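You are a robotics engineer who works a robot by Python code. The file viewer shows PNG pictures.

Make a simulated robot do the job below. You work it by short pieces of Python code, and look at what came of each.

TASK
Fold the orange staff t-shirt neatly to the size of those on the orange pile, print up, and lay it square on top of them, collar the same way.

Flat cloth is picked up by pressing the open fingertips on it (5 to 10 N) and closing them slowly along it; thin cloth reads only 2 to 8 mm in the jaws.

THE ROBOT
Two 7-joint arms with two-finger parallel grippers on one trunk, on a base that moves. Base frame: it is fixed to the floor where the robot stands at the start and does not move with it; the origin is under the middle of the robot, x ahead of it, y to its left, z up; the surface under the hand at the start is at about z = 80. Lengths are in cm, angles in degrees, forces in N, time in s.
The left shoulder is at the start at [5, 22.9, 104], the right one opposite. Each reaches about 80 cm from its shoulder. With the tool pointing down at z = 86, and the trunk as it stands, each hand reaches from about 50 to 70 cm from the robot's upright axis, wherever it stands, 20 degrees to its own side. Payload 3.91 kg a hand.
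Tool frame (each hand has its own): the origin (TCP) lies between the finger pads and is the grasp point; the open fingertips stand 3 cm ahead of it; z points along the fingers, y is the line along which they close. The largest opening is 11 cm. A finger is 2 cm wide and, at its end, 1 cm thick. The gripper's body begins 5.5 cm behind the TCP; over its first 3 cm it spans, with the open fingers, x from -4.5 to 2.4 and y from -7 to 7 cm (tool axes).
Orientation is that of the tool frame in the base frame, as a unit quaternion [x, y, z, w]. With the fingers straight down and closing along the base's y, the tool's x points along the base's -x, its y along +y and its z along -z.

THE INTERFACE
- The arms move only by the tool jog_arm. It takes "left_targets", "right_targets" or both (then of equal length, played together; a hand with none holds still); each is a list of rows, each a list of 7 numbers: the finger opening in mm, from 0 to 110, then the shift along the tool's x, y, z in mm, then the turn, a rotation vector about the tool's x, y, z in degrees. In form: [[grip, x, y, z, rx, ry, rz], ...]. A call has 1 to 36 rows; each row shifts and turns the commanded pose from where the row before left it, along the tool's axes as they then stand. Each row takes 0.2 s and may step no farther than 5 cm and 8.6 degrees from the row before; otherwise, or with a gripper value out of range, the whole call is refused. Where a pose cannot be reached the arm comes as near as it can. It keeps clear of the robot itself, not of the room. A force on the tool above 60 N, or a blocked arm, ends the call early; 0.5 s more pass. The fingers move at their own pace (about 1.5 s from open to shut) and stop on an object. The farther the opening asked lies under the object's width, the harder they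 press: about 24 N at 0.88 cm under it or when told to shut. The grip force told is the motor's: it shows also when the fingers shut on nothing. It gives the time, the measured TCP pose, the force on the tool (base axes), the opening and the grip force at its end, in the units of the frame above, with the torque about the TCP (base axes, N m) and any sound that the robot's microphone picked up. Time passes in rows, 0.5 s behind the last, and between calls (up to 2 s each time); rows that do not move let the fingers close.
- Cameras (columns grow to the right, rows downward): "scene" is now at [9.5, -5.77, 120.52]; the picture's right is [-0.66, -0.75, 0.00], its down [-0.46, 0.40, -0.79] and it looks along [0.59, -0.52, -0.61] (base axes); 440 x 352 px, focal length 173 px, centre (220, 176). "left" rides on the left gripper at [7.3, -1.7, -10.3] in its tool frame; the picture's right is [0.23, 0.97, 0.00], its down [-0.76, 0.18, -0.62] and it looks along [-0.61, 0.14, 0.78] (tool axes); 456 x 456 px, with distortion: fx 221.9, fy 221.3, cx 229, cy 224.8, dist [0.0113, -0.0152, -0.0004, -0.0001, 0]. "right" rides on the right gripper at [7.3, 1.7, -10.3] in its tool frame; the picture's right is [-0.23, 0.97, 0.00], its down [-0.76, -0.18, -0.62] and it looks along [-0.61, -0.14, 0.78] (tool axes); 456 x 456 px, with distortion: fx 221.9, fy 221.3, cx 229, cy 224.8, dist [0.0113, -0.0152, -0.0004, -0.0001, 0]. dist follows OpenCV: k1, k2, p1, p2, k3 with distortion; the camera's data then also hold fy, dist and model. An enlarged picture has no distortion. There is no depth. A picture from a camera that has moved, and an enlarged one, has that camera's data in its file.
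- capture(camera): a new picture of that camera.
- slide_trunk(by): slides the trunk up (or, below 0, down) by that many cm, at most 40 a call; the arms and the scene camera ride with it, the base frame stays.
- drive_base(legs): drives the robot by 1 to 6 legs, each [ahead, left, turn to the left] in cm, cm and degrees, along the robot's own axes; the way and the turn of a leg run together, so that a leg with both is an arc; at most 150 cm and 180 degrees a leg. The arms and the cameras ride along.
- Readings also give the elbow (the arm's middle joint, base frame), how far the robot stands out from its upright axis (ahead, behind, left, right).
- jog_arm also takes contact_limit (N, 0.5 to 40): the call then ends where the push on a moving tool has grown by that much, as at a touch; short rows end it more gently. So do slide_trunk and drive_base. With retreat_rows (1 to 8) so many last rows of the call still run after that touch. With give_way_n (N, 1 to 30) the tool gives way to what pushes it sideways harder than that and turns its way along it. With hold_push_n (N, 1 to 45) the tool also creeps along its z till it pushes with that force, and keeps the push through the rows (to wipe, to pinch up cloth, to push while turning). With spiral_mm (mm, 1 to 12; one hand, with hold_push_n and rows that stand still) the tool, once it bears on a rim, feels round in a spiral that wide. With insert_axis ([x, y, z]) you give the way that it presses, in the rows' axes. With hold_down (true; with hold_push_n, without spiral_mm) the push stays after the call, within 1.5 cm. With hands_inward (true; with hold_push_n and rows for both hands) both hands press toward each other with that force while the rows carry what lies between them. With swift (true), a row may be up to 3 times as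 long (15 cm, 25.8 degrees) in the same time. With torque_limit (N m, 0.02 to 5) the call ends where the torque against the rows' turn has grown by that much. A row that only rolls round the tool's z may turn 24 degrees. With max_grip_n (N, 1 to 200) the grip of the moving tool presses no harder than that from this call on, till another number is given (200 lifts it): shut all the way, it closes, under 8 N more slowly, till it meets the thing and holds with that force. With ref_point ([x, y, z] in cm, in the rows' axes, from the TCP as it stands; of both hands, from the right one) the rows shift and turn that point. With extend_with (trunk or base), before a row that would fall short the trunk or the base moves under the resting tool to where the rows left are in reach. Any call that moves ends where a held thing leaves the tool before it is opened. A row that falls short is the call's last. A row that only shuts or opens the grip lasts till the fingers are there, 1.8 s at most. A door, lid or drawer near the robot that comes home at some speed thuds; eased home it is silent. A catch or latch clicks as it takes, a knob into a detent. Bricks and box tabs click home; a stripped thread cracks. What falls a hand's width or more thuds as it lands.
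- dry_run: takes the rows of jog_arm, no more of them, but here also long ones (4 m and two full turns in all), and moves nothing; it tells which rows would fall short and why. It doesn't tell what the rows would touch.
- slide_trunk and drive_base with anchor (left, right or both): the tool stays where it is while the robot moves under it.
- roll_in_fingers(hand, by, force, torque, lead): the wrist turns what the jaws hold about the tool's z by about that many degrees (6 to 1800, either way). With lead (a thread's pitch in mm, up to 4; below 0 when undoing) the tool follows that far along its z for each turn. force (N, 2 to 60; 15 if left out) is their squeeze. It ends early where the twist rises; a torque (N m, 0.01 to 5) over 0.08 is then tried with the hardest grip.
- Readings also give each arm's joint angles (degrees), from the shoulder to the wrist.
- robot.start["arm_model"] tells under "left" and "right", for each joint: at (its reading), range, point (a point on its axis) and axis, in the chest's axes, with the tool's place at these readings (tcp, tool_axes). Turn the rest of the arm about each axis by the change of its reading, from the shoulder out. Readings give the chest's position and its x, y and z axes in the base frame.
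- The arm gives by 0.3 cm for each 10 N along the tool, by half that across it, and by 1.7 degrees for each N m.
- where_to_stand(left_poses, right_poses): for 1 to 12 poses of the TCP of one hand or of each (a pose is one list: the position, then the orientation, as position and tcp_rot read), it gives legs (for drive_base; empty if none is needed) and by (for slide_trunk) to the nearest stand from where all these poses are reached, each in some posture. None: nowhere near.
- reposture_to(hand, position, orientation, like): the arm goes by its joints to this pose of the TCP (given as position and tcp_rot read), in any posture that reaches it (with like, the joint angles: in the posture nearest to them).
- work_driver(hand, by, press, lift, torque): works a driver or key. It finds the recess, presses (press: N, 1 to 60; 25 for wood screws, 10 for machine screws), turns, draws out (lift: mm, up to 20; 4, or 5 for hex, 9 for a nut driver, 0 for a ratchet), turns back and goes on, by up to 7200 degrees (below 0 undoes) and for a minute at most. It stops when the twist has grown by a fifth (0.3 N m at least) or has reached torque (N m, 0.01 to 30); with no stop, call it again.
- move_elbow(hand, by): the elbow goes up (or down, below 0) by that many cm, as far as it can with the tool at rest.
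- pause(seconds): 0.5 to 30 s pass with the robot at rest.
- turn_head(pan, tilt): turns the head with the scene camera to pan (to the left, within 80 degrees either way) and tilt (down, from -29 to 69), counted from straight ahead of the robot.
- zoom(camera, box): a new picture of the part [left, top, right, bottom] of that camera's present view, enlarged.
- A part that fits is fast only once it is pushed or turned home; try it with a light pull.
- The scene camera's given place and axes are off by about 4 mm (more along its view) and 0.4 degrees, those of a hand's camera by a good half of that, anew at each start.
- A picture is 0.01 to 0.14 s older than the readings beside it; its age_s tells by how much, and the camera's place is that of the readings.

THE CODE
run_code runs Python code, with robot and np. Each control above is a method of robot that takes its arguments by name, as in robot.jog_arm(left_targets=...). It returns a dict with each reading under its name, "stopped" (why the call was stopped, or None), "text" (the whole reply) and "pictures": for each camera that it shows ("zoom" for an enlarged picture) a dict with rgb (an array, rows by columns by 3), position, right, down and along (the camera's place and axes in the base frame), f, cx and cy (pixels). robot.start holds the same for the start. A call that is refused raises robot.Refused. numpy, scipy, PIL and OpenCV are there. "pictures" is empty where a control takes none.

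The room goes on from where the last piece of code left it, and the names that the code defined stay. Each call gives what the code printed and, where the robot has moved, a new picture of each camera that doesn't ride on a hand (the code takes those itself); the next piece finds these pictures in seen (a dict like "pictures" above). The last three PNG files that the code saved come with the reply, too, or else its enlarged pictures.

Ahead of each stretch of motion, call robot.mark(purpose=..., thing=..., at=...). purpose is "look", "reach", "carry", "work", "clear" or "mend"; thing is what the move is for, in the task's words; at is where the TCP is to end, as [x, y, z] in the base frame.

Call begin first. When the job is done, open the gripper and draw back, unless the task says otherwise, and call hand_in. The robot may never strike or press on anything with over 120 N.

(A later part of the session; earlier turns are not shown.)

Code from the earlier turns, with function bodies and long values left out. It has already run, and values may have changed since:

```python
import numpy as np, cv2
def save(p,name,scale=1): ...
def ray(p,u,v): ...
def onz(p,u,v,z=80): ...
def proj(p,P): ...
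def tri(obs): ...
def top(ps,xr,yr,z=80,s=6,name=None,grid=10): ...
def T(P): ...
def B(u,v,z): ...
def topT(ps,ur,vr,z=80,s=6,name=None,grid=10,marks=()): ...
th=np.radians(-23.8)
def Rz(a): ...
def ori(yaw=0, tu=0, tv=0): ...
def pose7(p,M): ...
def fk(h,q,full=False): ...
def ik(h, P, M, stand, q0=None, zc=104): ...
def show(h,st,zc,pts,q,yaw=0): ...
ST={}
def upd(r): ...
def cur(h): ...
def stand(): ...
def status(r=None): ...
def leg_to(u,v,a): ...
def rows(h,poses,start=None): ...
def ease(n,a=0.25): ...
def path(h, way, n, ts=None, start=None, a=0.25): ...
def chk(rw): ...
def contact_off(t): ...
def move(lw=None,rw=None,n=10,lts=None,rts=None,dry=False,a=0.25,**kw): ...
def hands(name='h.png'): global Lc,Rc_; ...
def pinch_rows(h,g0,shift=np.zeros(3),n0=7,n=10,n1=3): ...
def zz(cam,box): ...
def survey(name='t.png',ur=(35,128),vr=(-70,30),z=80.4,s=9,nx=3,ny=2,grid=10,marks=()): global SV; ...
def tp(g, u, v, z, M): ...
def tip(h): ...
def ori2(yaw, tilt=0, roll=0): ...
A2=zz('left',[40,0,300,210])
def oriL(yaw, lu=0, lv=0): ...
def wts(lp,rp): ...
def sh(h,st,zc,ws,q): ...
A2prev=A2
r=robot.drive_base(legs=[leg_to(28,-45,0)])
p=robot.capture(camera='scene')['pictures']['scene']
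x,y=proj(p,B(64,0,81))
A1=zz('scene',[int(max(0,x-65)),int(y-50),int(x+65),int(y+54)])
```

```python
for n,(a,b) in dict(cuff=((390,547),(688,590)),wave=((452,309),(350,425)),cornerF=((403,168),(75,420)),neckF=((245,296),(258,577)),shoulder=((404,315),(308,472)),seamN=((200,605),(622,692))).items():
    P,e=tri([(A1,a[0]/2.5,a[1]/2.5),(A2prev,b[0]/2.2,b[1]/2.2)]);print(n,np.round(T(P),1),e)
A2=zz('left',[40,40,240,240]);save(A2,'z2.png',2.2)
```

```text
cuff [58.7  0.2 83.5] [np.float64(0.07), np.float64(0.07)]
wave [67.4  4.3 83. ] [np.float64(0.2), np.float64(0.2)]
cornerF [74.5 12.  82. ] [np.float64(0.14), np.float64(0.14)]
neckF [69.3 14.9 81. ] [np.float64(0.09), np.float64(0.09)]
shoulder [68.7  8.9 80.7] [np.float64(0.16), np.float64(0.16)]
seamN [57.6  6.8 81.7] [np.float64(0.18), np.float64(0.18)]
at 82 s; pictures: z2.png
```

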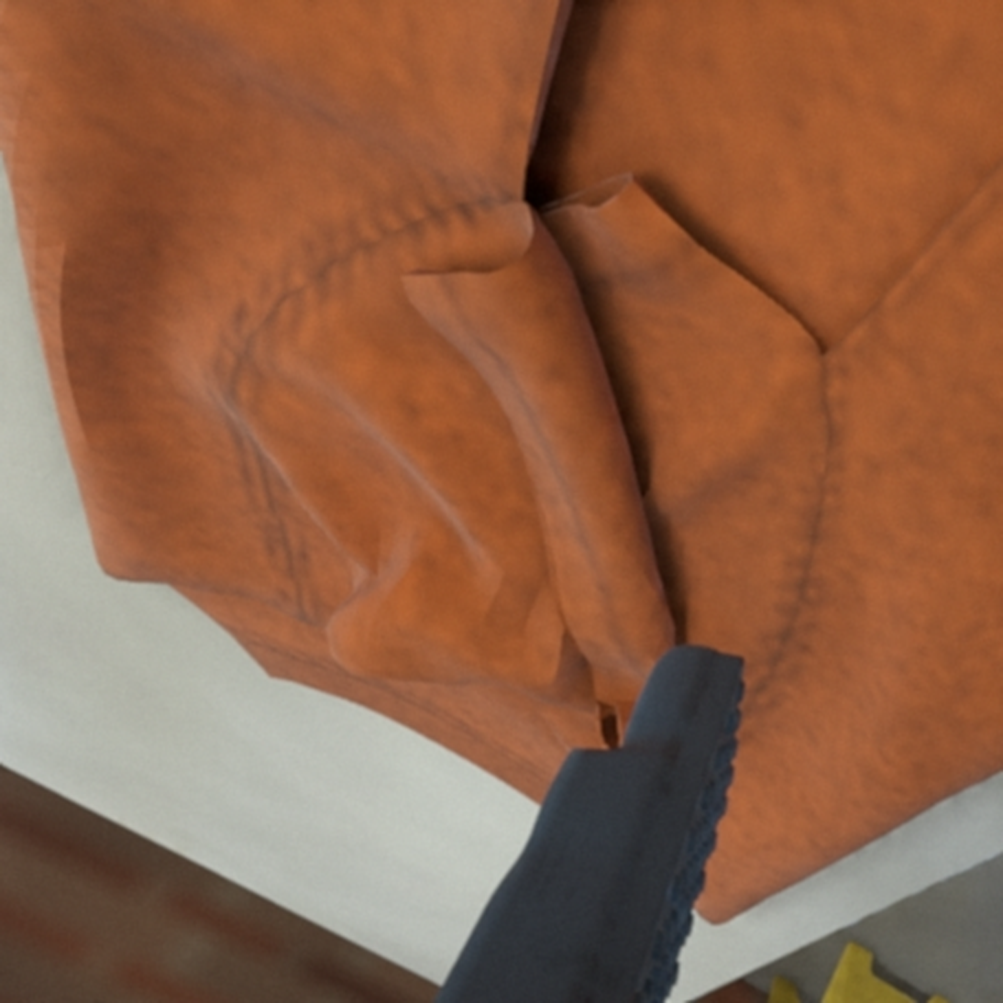

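```python
robot.mark(purpose='work',thing='orange t-shirt: smooth the far sleeve flat',at=B(54.5,-4.8,85).tolist())
Ml=oriL(12,6,2)
lw=[tp(50,66,-7,90,oriL(55,3,12)),tp(48,71.3,1.0,85.5,Ml),tp(48,70.6,1.0,82.4,Ml),tp(48,68.5,0.4,82.1,Ml),tp(52,55.2,-4.4,82.1,Ml),tp(50,54.5,-6,87.5,oriL(10,0,0))]
lts=[.25,.43,.53,.6,.9,1]
rw=[tp(50,61,-62,89,oriL(-135,-4,0)),tp(44,55,-54,86,oriL(-178,-18,0)),tp(44,54.4,-52.3,84.5,oriL(-178,-20,0))]
r=move(lw,rw,n=34,lts=lts,rts=[.4,.8,1],a=0.1)
if r:
    hands();_=survey(ur=(40,95),z=81);A1=zz('scene',[0,177,132,282]);save(A1,'z1.png',2.5)
```

```text
{'left_targets': (np.float64(23.8), np.float64(8.2)), 'right_targets': (np.float64(9.3), np.float64(3.8))}
stopped: None t 89.2
stand [ 28.  -45.1   0.6] chest z 112.04
left uvz [54.57 -6.11 90.5 ] lean u,v [-0.1 -0. ] gap 5.02 gf 0.0 F [0.0, -0.3, -0.4] q [ 108  103 -112  135  -96   90 -137]
right uvz [ 55.5  -52.31  87.38] lean u,v [-20.2  -0.1] gap 4.47 gf 0.0 F [0.1, -0.3, 0.4] q [ 100   27 -114  121  -71   69   83]
at 89 s; pictures: scene, h.png, t.png, z1.png
```

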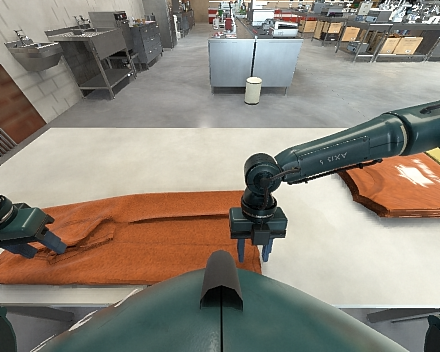

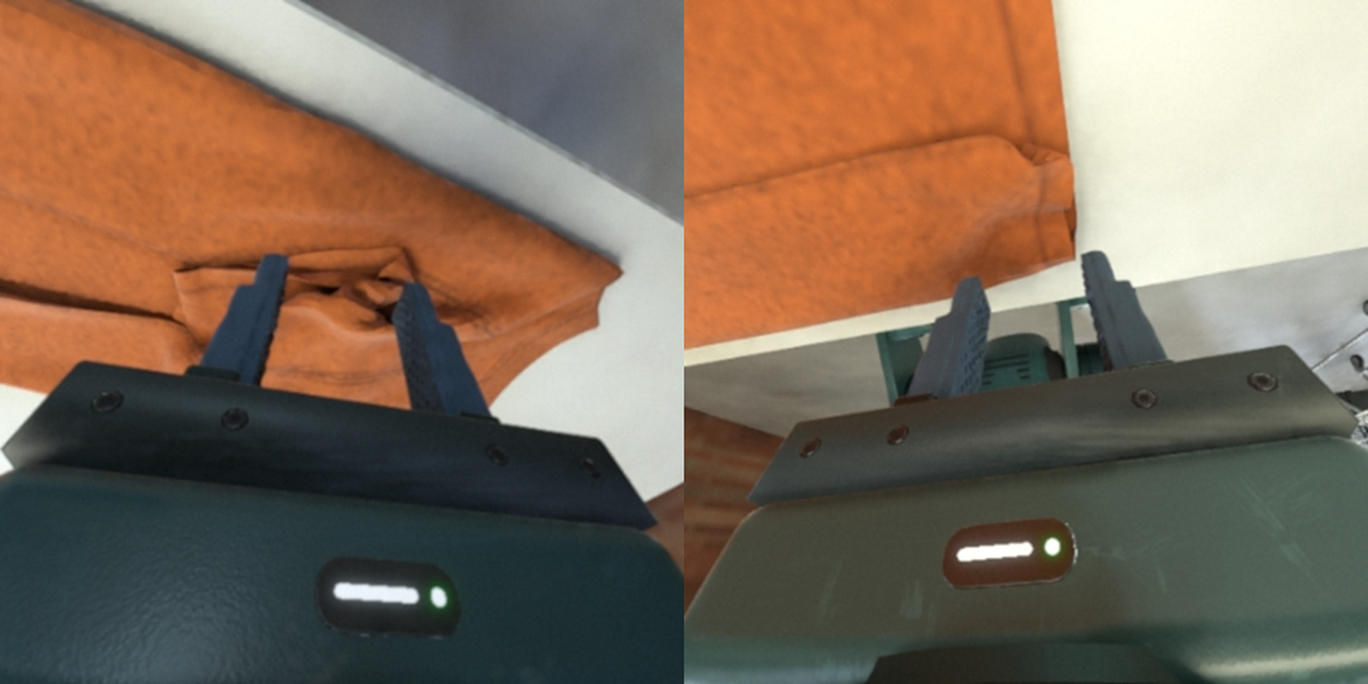

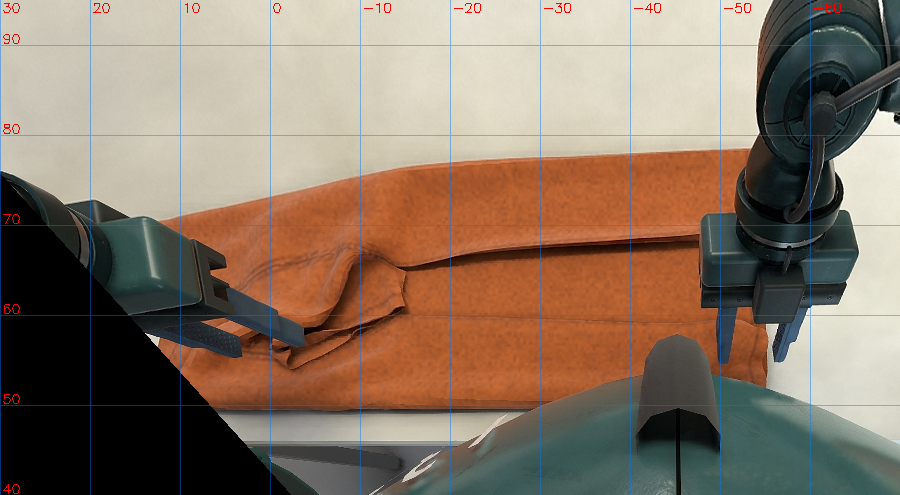

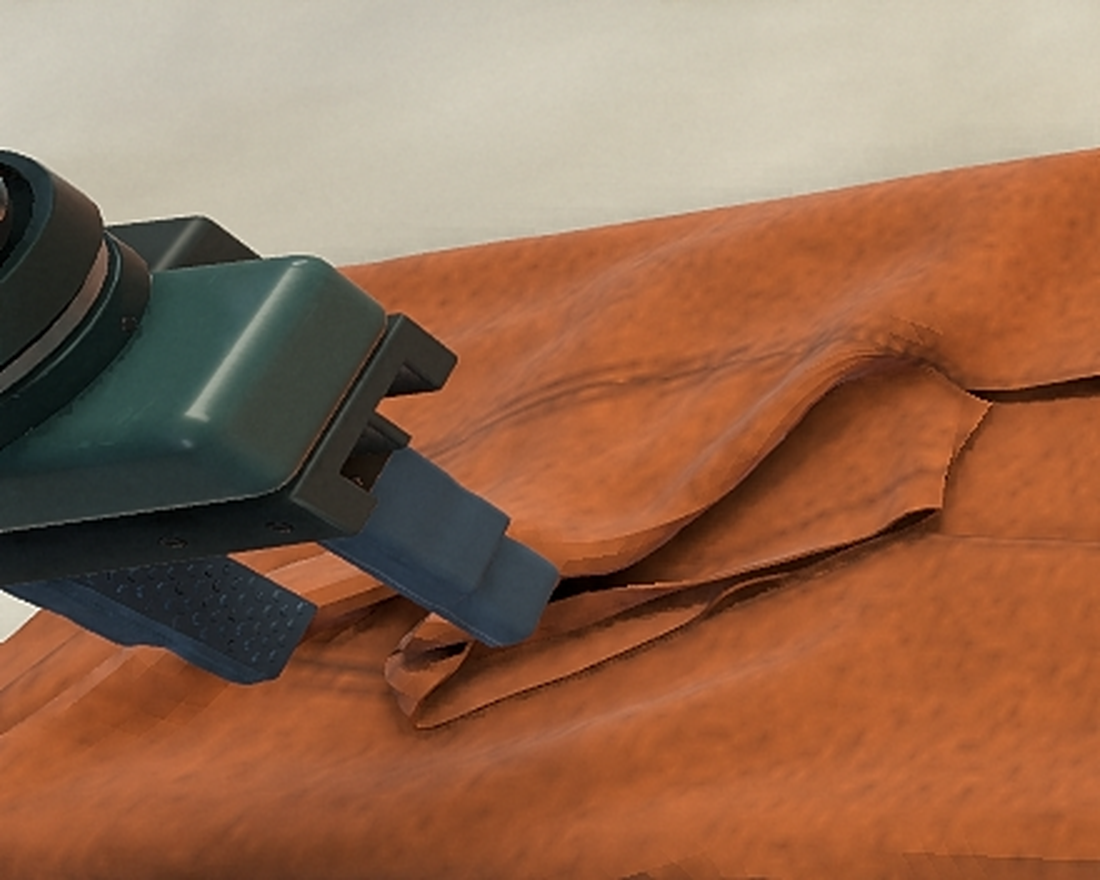

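```python
A2=zz('left',[100,90,350,300]);save(A2,'z2.png',2.4)
A3=zz('scene',[30,200,130,280]);save(A3,'z1.png',2.5)
a=topT([Lc,A2],(44,82),(-22,20),z=82,s=20,grid=5,name='t.png')
```

```text
at 89 s; pictures: z2.png, z1.png, t.png
```

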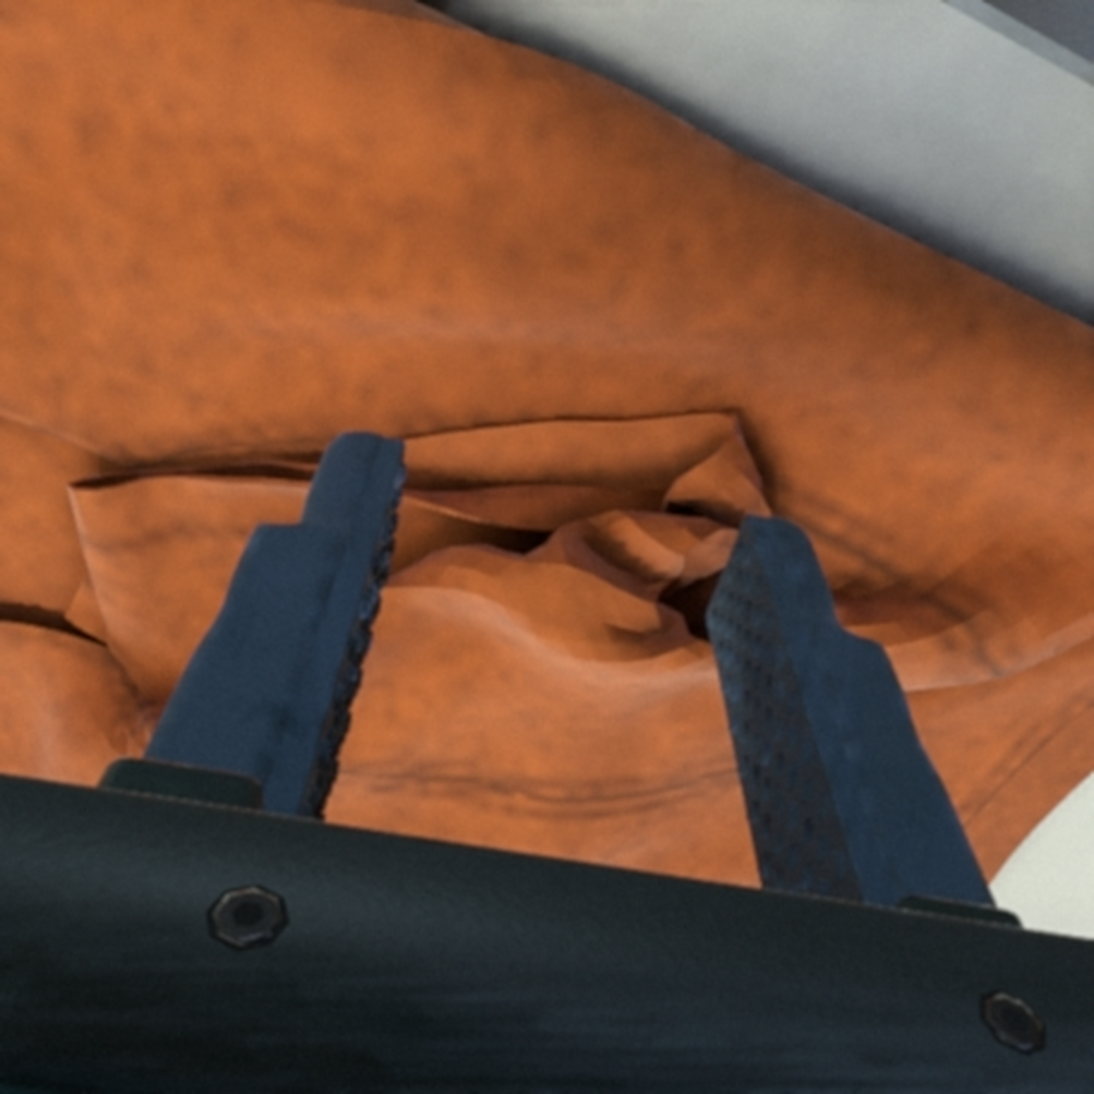

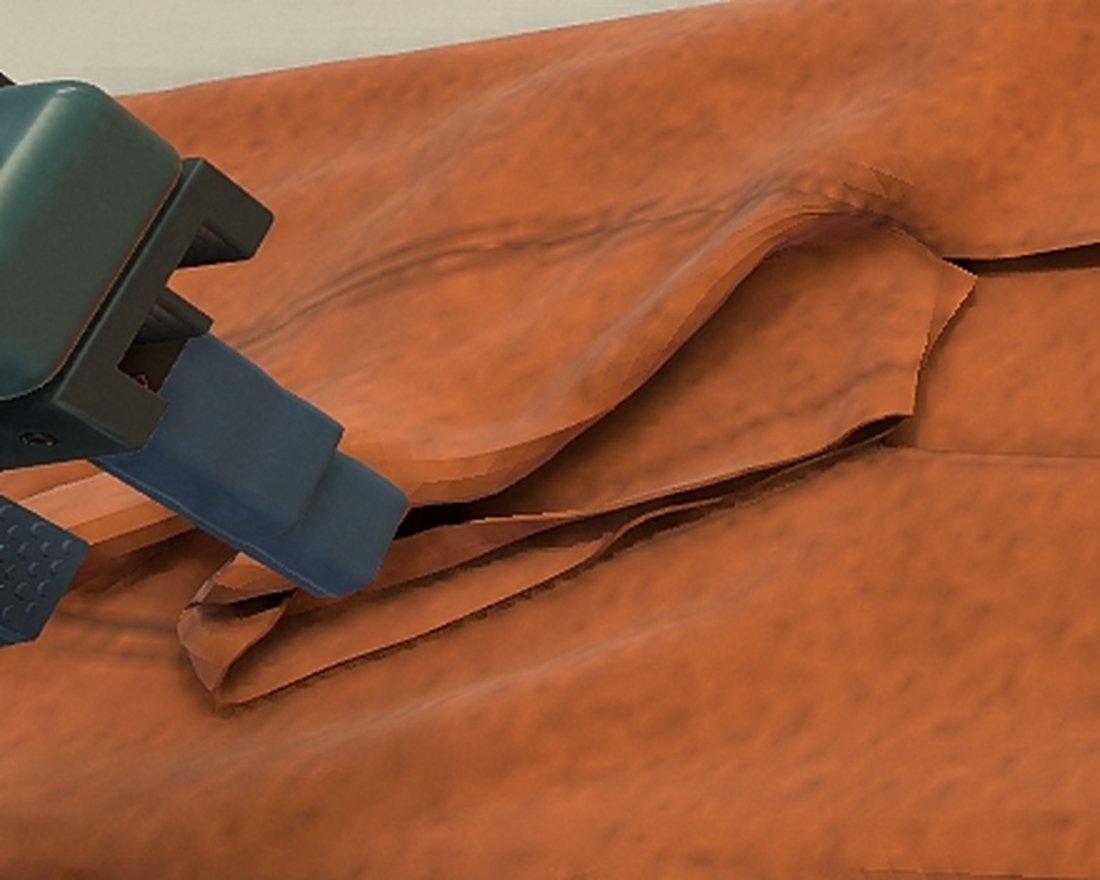

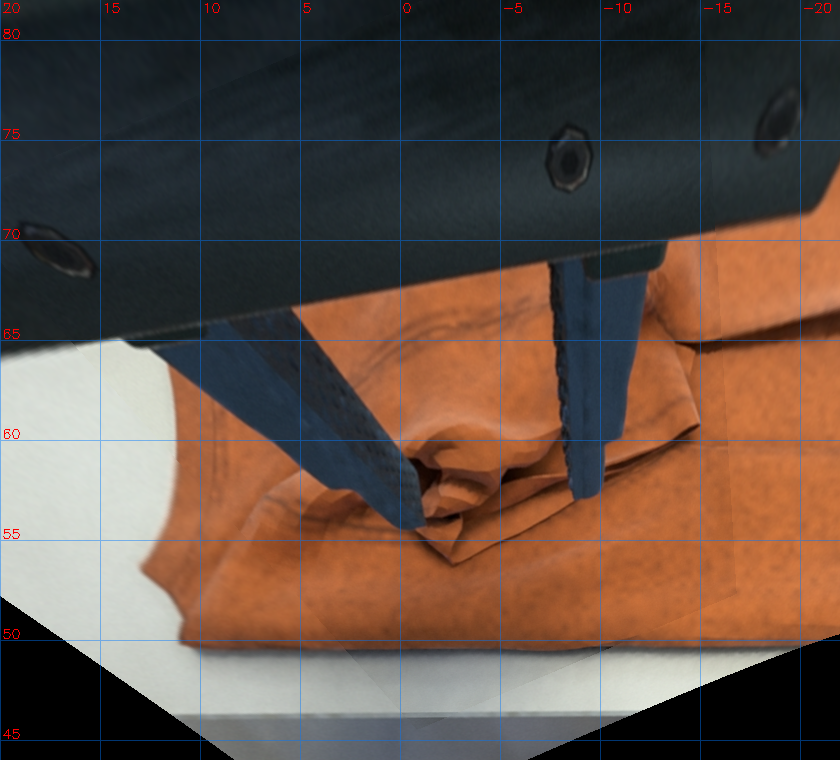

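```python
for n,(a,b) in dict(tip=((220,706),(737,410)),low=((912,413),(70,486)),rim=((290,595),(668,505)),rim2=((232,665),(738,432)),armpitN=((886,447),(110,462))).items():
    P,e=tri([(A3,a[0]/2.5,a[1]/2.5),(A2,b[0]/2.4,b[1]/2.4)]);print(n,np.round(T(P),1),e)
for z in (81.5,82,82.5,83):
    print(z,np.round(T(onz(A3,180/2.5,630/2.5,z)),1),np.round(T(onz(A3,235/2.5,560/2.5,z)),1),np.round(T(onz(A2,615/2.4,512/2.4,z)),1))
A4=zz('left',[215,160,305,250]);save(A4,'z2.png',2)
A5=zz('scene',[40,238,90,278]);save(A5,'z1.png',2)
```

```text
tip [54.  -2.4 81.2] [np.float64(0.01), np.float64(0.01)]
low [ 61.  -15.1  81.4] [np.float64(0.14), np.float64(0.14)]
rim [56.2 -2.9 81.9] [np.float64(0.04), np.float64(0.04)]
rim2 [54.6 -2.1 81.2] [np.float64(0.21), np.float64(0.21)]
armpitN [ 60.4 -14.6  80.9] [np.float64(0.17), np.float64(0.17)]
81.5 [55.5 -0.6 81.5] [57.1 -0.7 81.5] [57.  -3.8 81.5]
82 [55.3 -1.1 82. ] [56.9 -1.2 82. ] [56.8 -4.  82. ]
82.5 [55.1 -1.6 82.5] [56.7 -1.7 82.5] [56.6 -4.1 82.5]
83 [55. -2. 83.] [56.5 -2.2 83. ] [56.3 -4.2 83. ]
at 89 s; pictures: z2.png, z1.png
```

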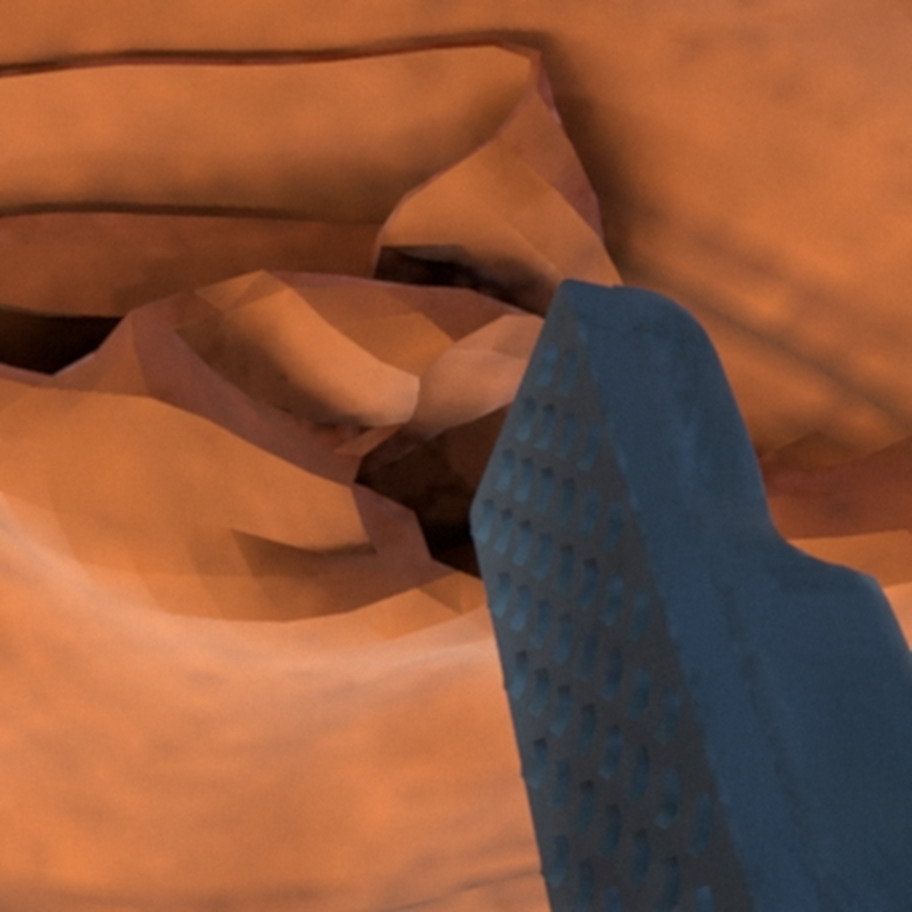

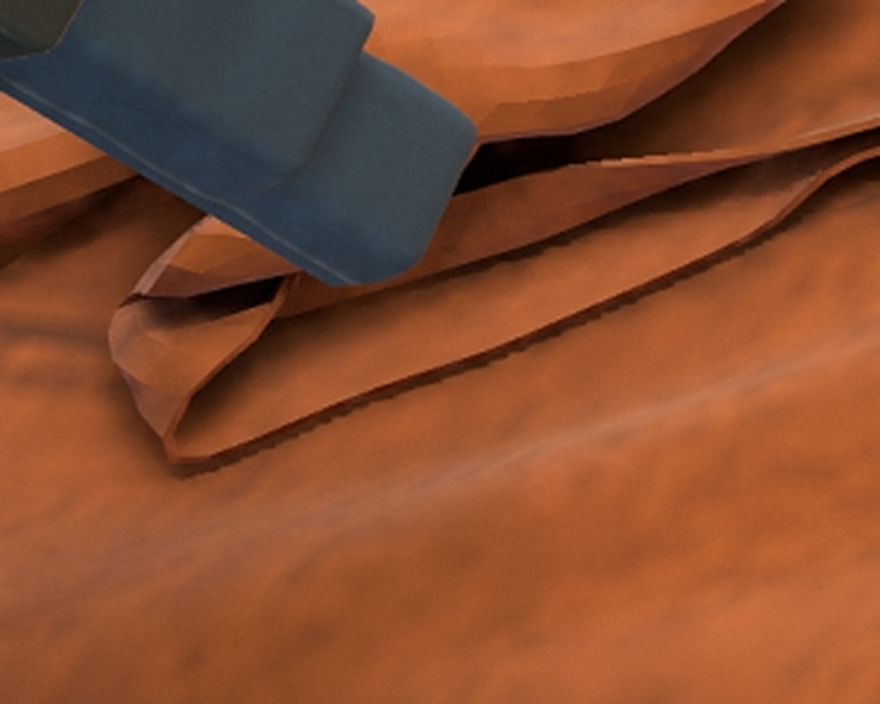

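```python
robot.mark(purpose='mend',thing='far sleeve of the orange t-shirt: take its corner to redo the fold',at=B(56.2,-2.2,84.3).tolist())
Ml=oriL(8,0,0)
r=move([tp(48,55.8,-2.6,84,Ml),tp(48,56.2,-2.2,81.3,Ml)],None,n=8)
if r and ST['left_contact_force'][2]<3:
    r=robot.jog_arm(left_targets=pinch_rows('left',48,n0=0,n=8,n1=3));status(r)
    a=zz('left',[150,100,310,260]);save(a,'z2.png',2)
```

```text
{'left_targets': (np.float64(12.6), np.float64(0.5))}
stopped: None t 91.2
stand [ 28.  -45.1   0.6] chest z 112.0
left uvz [56.13 -2.21 84.33] lean u,v [0.1 0. ] gap 4.7 gf 0.3 F [0.0, -0.3, 0.1] q [ 104  101 -120  125 -102   78 -147]
right uvz [ 55.49 -52.32  87.39] lean u,v [-20.2  -0.1] gap 4.47 gf 0.1 F [0.0, 0.0, 0.4] q [ 100   27 -114  121  -71   70   83]
stopped: None t 104.1
stand [ 28.  -45.1   0.6] chest z 111.99
left uvz [56.16 -2.18 84.35] lean u,v [ 0.2 -0.2] gap 0.75 gf 3.0 F [0.2, -0.7, 0.4] q [ 104  101 -120  125 -102   78 -147]
right uvz [ 55.49 -52.32  87.39] lean u,v [-20.2  -0.1] gap 4.47 gf 0.0 F [-0.1, -0.1, 0.5] q [ 100   27 -114  121  -71   70   83]
at 104 s; pictures: scene, z2.png
```

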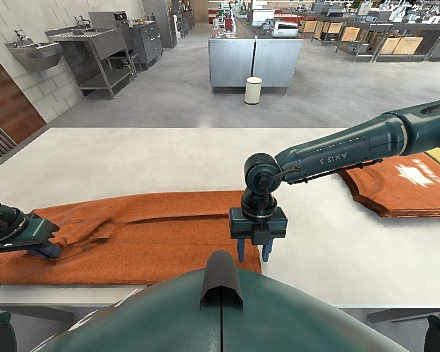

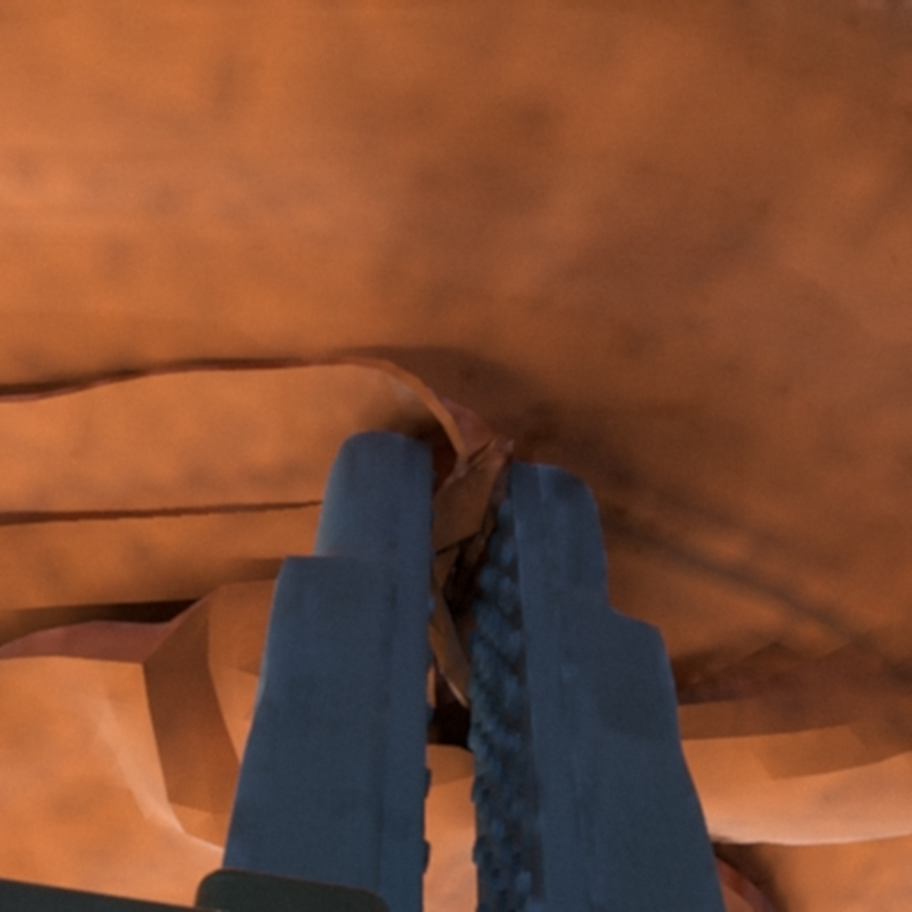

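```python
robot.mark(purpose='mend',thing='orange t-shirt: redo the shoulder end of the far fold',at=B(80,-2,103).tolist())
r=move([tp(0,56.5,-2.1,89,oriL(6,-5)),tp(0,61,-1.9,98,oriL(3,-15)),tp(0,70,-1.6,102.3,oriL(0,-22))],None,n=14)
if r:
    hands();_=survey(ur=(40,95),z=81);A1=zz('scene',[0,110,200,290]);save(A1,'z1.png',2.5)
```

```text
{'left_targets': (np.float64(26.4), np.float64(2.5))}
stopped: None t 107.3
stand [ 28.  -45.1   0.6] chest z 111.9
left uvz [ 71.14  -1.72 104.99] lean u,v [-22.1   0.3] gap 0.49 gf 24.3 F [0.0, -0.4, -0.4] q [ 120   58 -116   75  -70  115 -166]
right uvz [ 55.5  -52.31  87.38] lean u,v [-20.1  -0.1] gap 4.47 gf 0.1 F [0.2, -0.1, 0.2] q [ 100   27 -114  121  -71   70   83]
at 108 s; pictures: scene, h.png, t.png, z1.png
```

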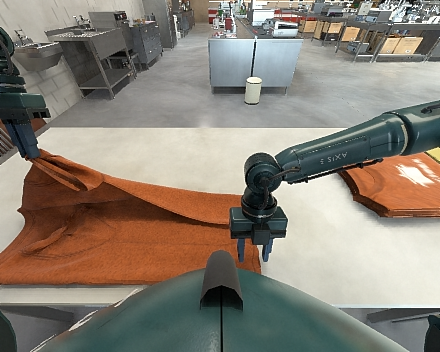

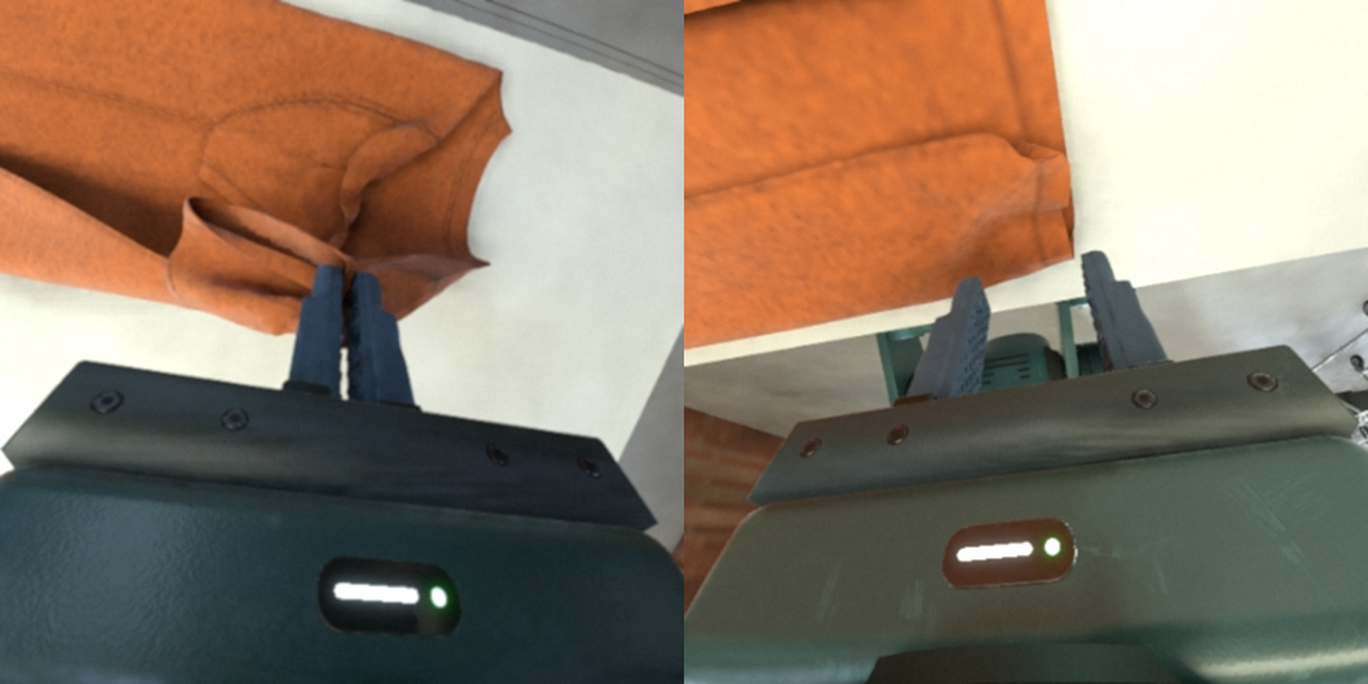

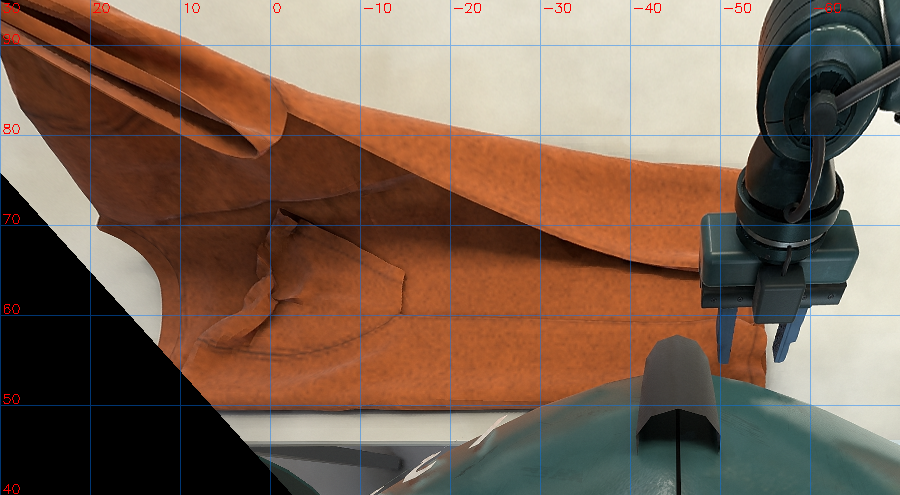

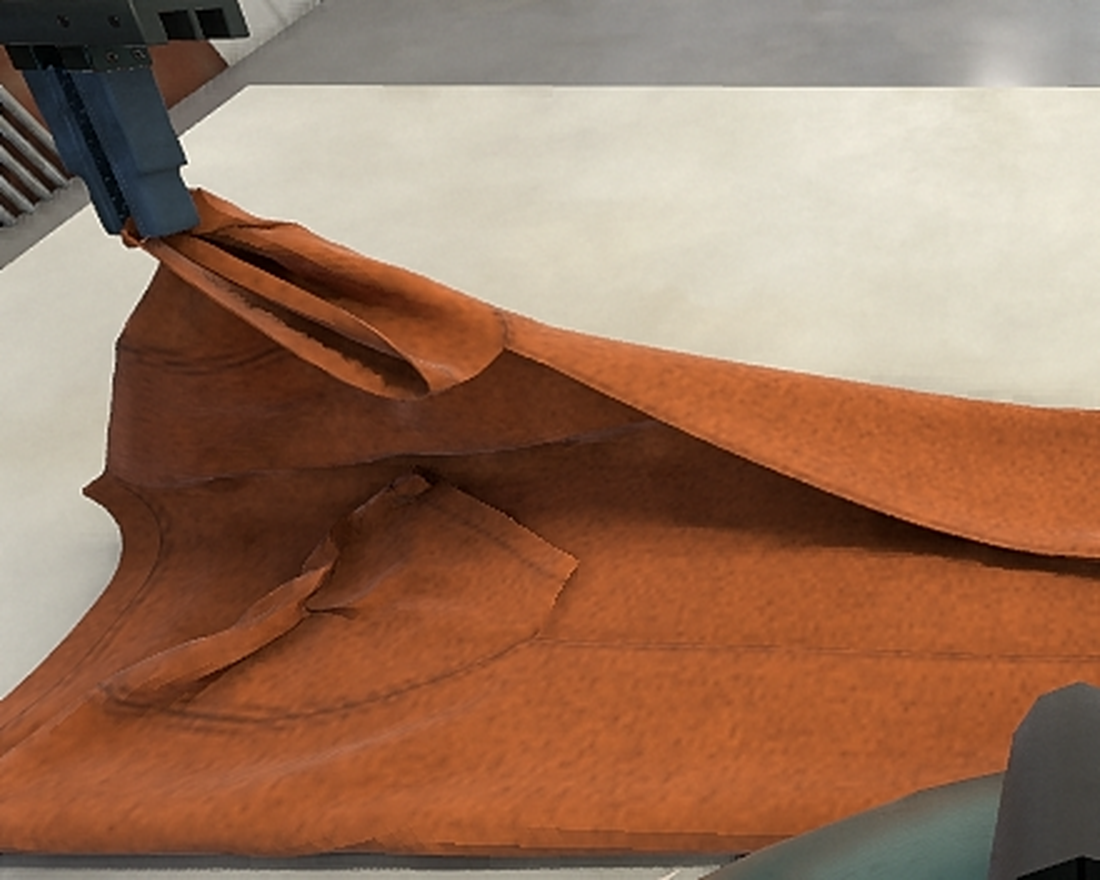

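```python
robot.mark(purpose='mend',thing='hem corner of the far flap',at=B(67,-52,85).tolist())
r=move(None,[tp(44,60,-53,87.5,oriL(-155,-10)),tp(44,67,-53,88,oriL(-100,0))],n=12)
if r:
    hands();_=survey(ur=(40,95),z=81);a=topT([Rc_],(48,84),(-62,-30),z=81,s=20,grid=5,name='z1.png')
```

```text
{'right_targets': (np.float64(13.1), np.float64(10.8))}
Traceback (most recent call last):
  File "code48", line 3, in <module>
    r=move(None,[tp(44,60,-53,87.5,oriL(-155,-10)),tp(44,67,-53,88,oriL(-100,0))],n=12)
  File "code15", line 12, in move
    r=robot.jog_arm(**args,**kw);status(r);return r
Refused: row 7 steps farther than a row can; nothing moved
at 108 s; pictures: scene
```

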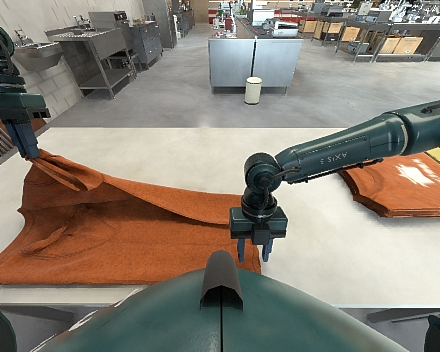

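```python
r=move(None,[tp(44,61,-52.6,87.2,oriL(-136,-9)),tp(44,67,-52.5,88,oriL(-92,0))],n=14,rts=[.5,1],a=0.2)
if r:
    hands();_=survey(ur=(40,95),z=81);a=topT([Rc_],(48,84),(-62,-30),z=81,s=20,grid=5,name='z1.png')
```

```text
{'right_targets': (np.float64(11.6), np.float64(7.5))}
stopped: None t 111.0
stand [ 28.  -45.1   0.6] chest z 112.01
left uvz [ 71.13  -1.73 104.99] lean u,v [-22.1   0.2] gap 0.49 gf 24.3 F [0.0, -0.4, -0.2] q [ 120   58 -116   75  -70  115 -165]
right uvz [ 66.98 -52.57  90.97] lean u,v [-0.2 -0. ] gap 4.47 gf 0.0 F [0.0, -0.2, 0.1] q [ 102   29 -107  112  -84   76   -7]
at 111 s; pictures: scene, h.png, t.png, z1.png
```

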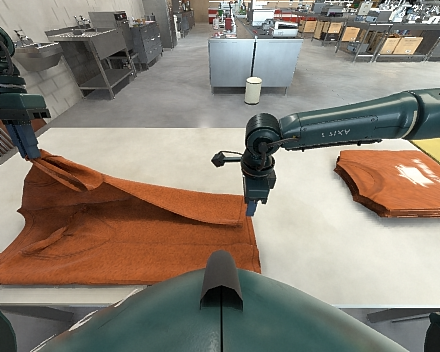

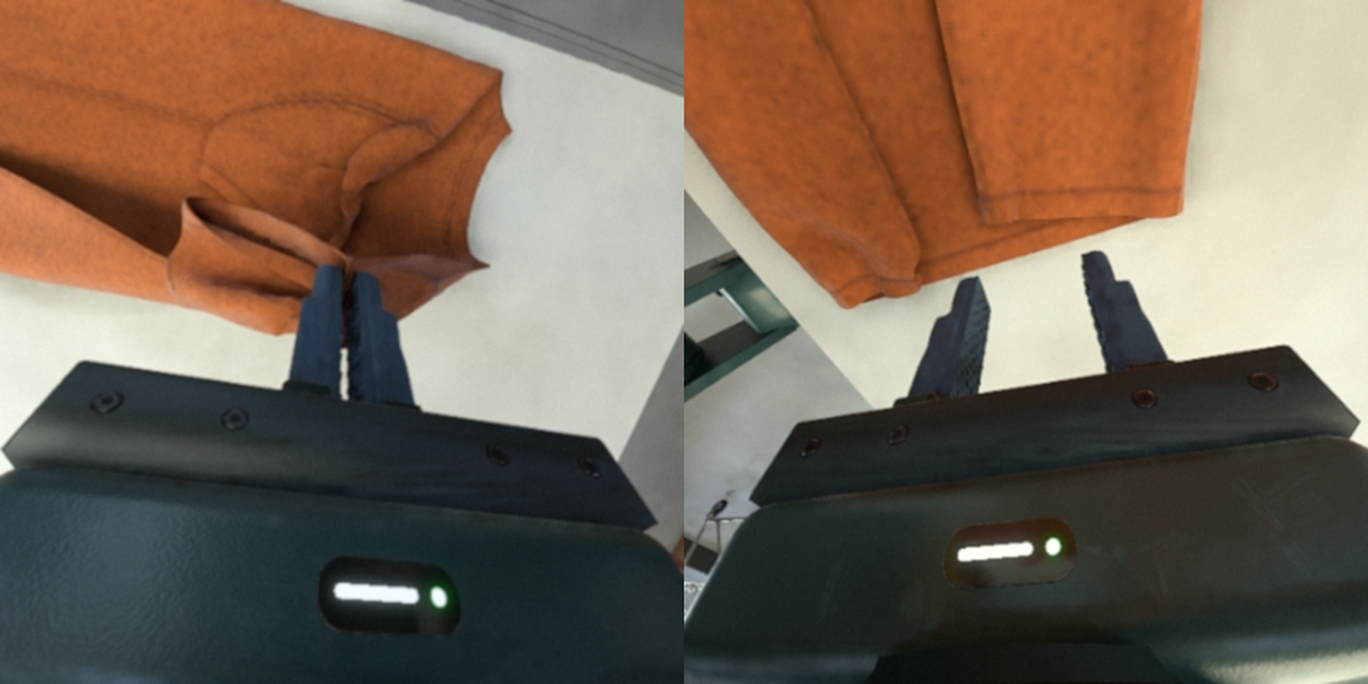

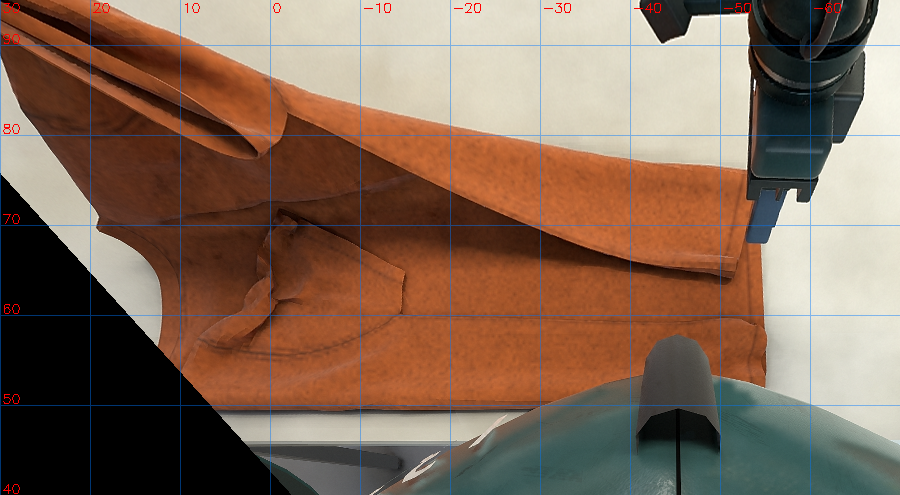

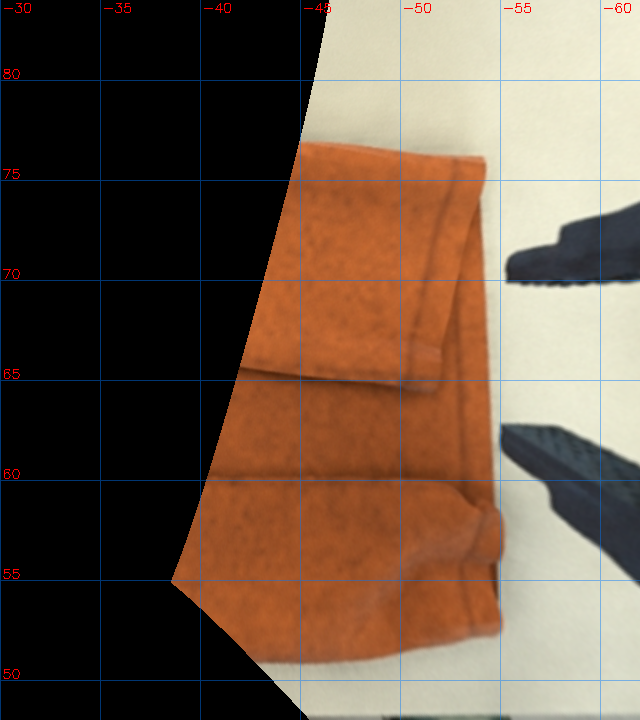

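```python
A1=zz('scene',[205,195,260,239]);save(A1,'z1.png',2.5)
A3=zz('right',[170,90,280,200]);save(A3,'z2.png',2)
P6=zz('scene',[330,140,440,228]);save(P6,'z3.png',2.5)
```

```text
at 111 s; pictures: z1.png, z2.png, z3.png
```

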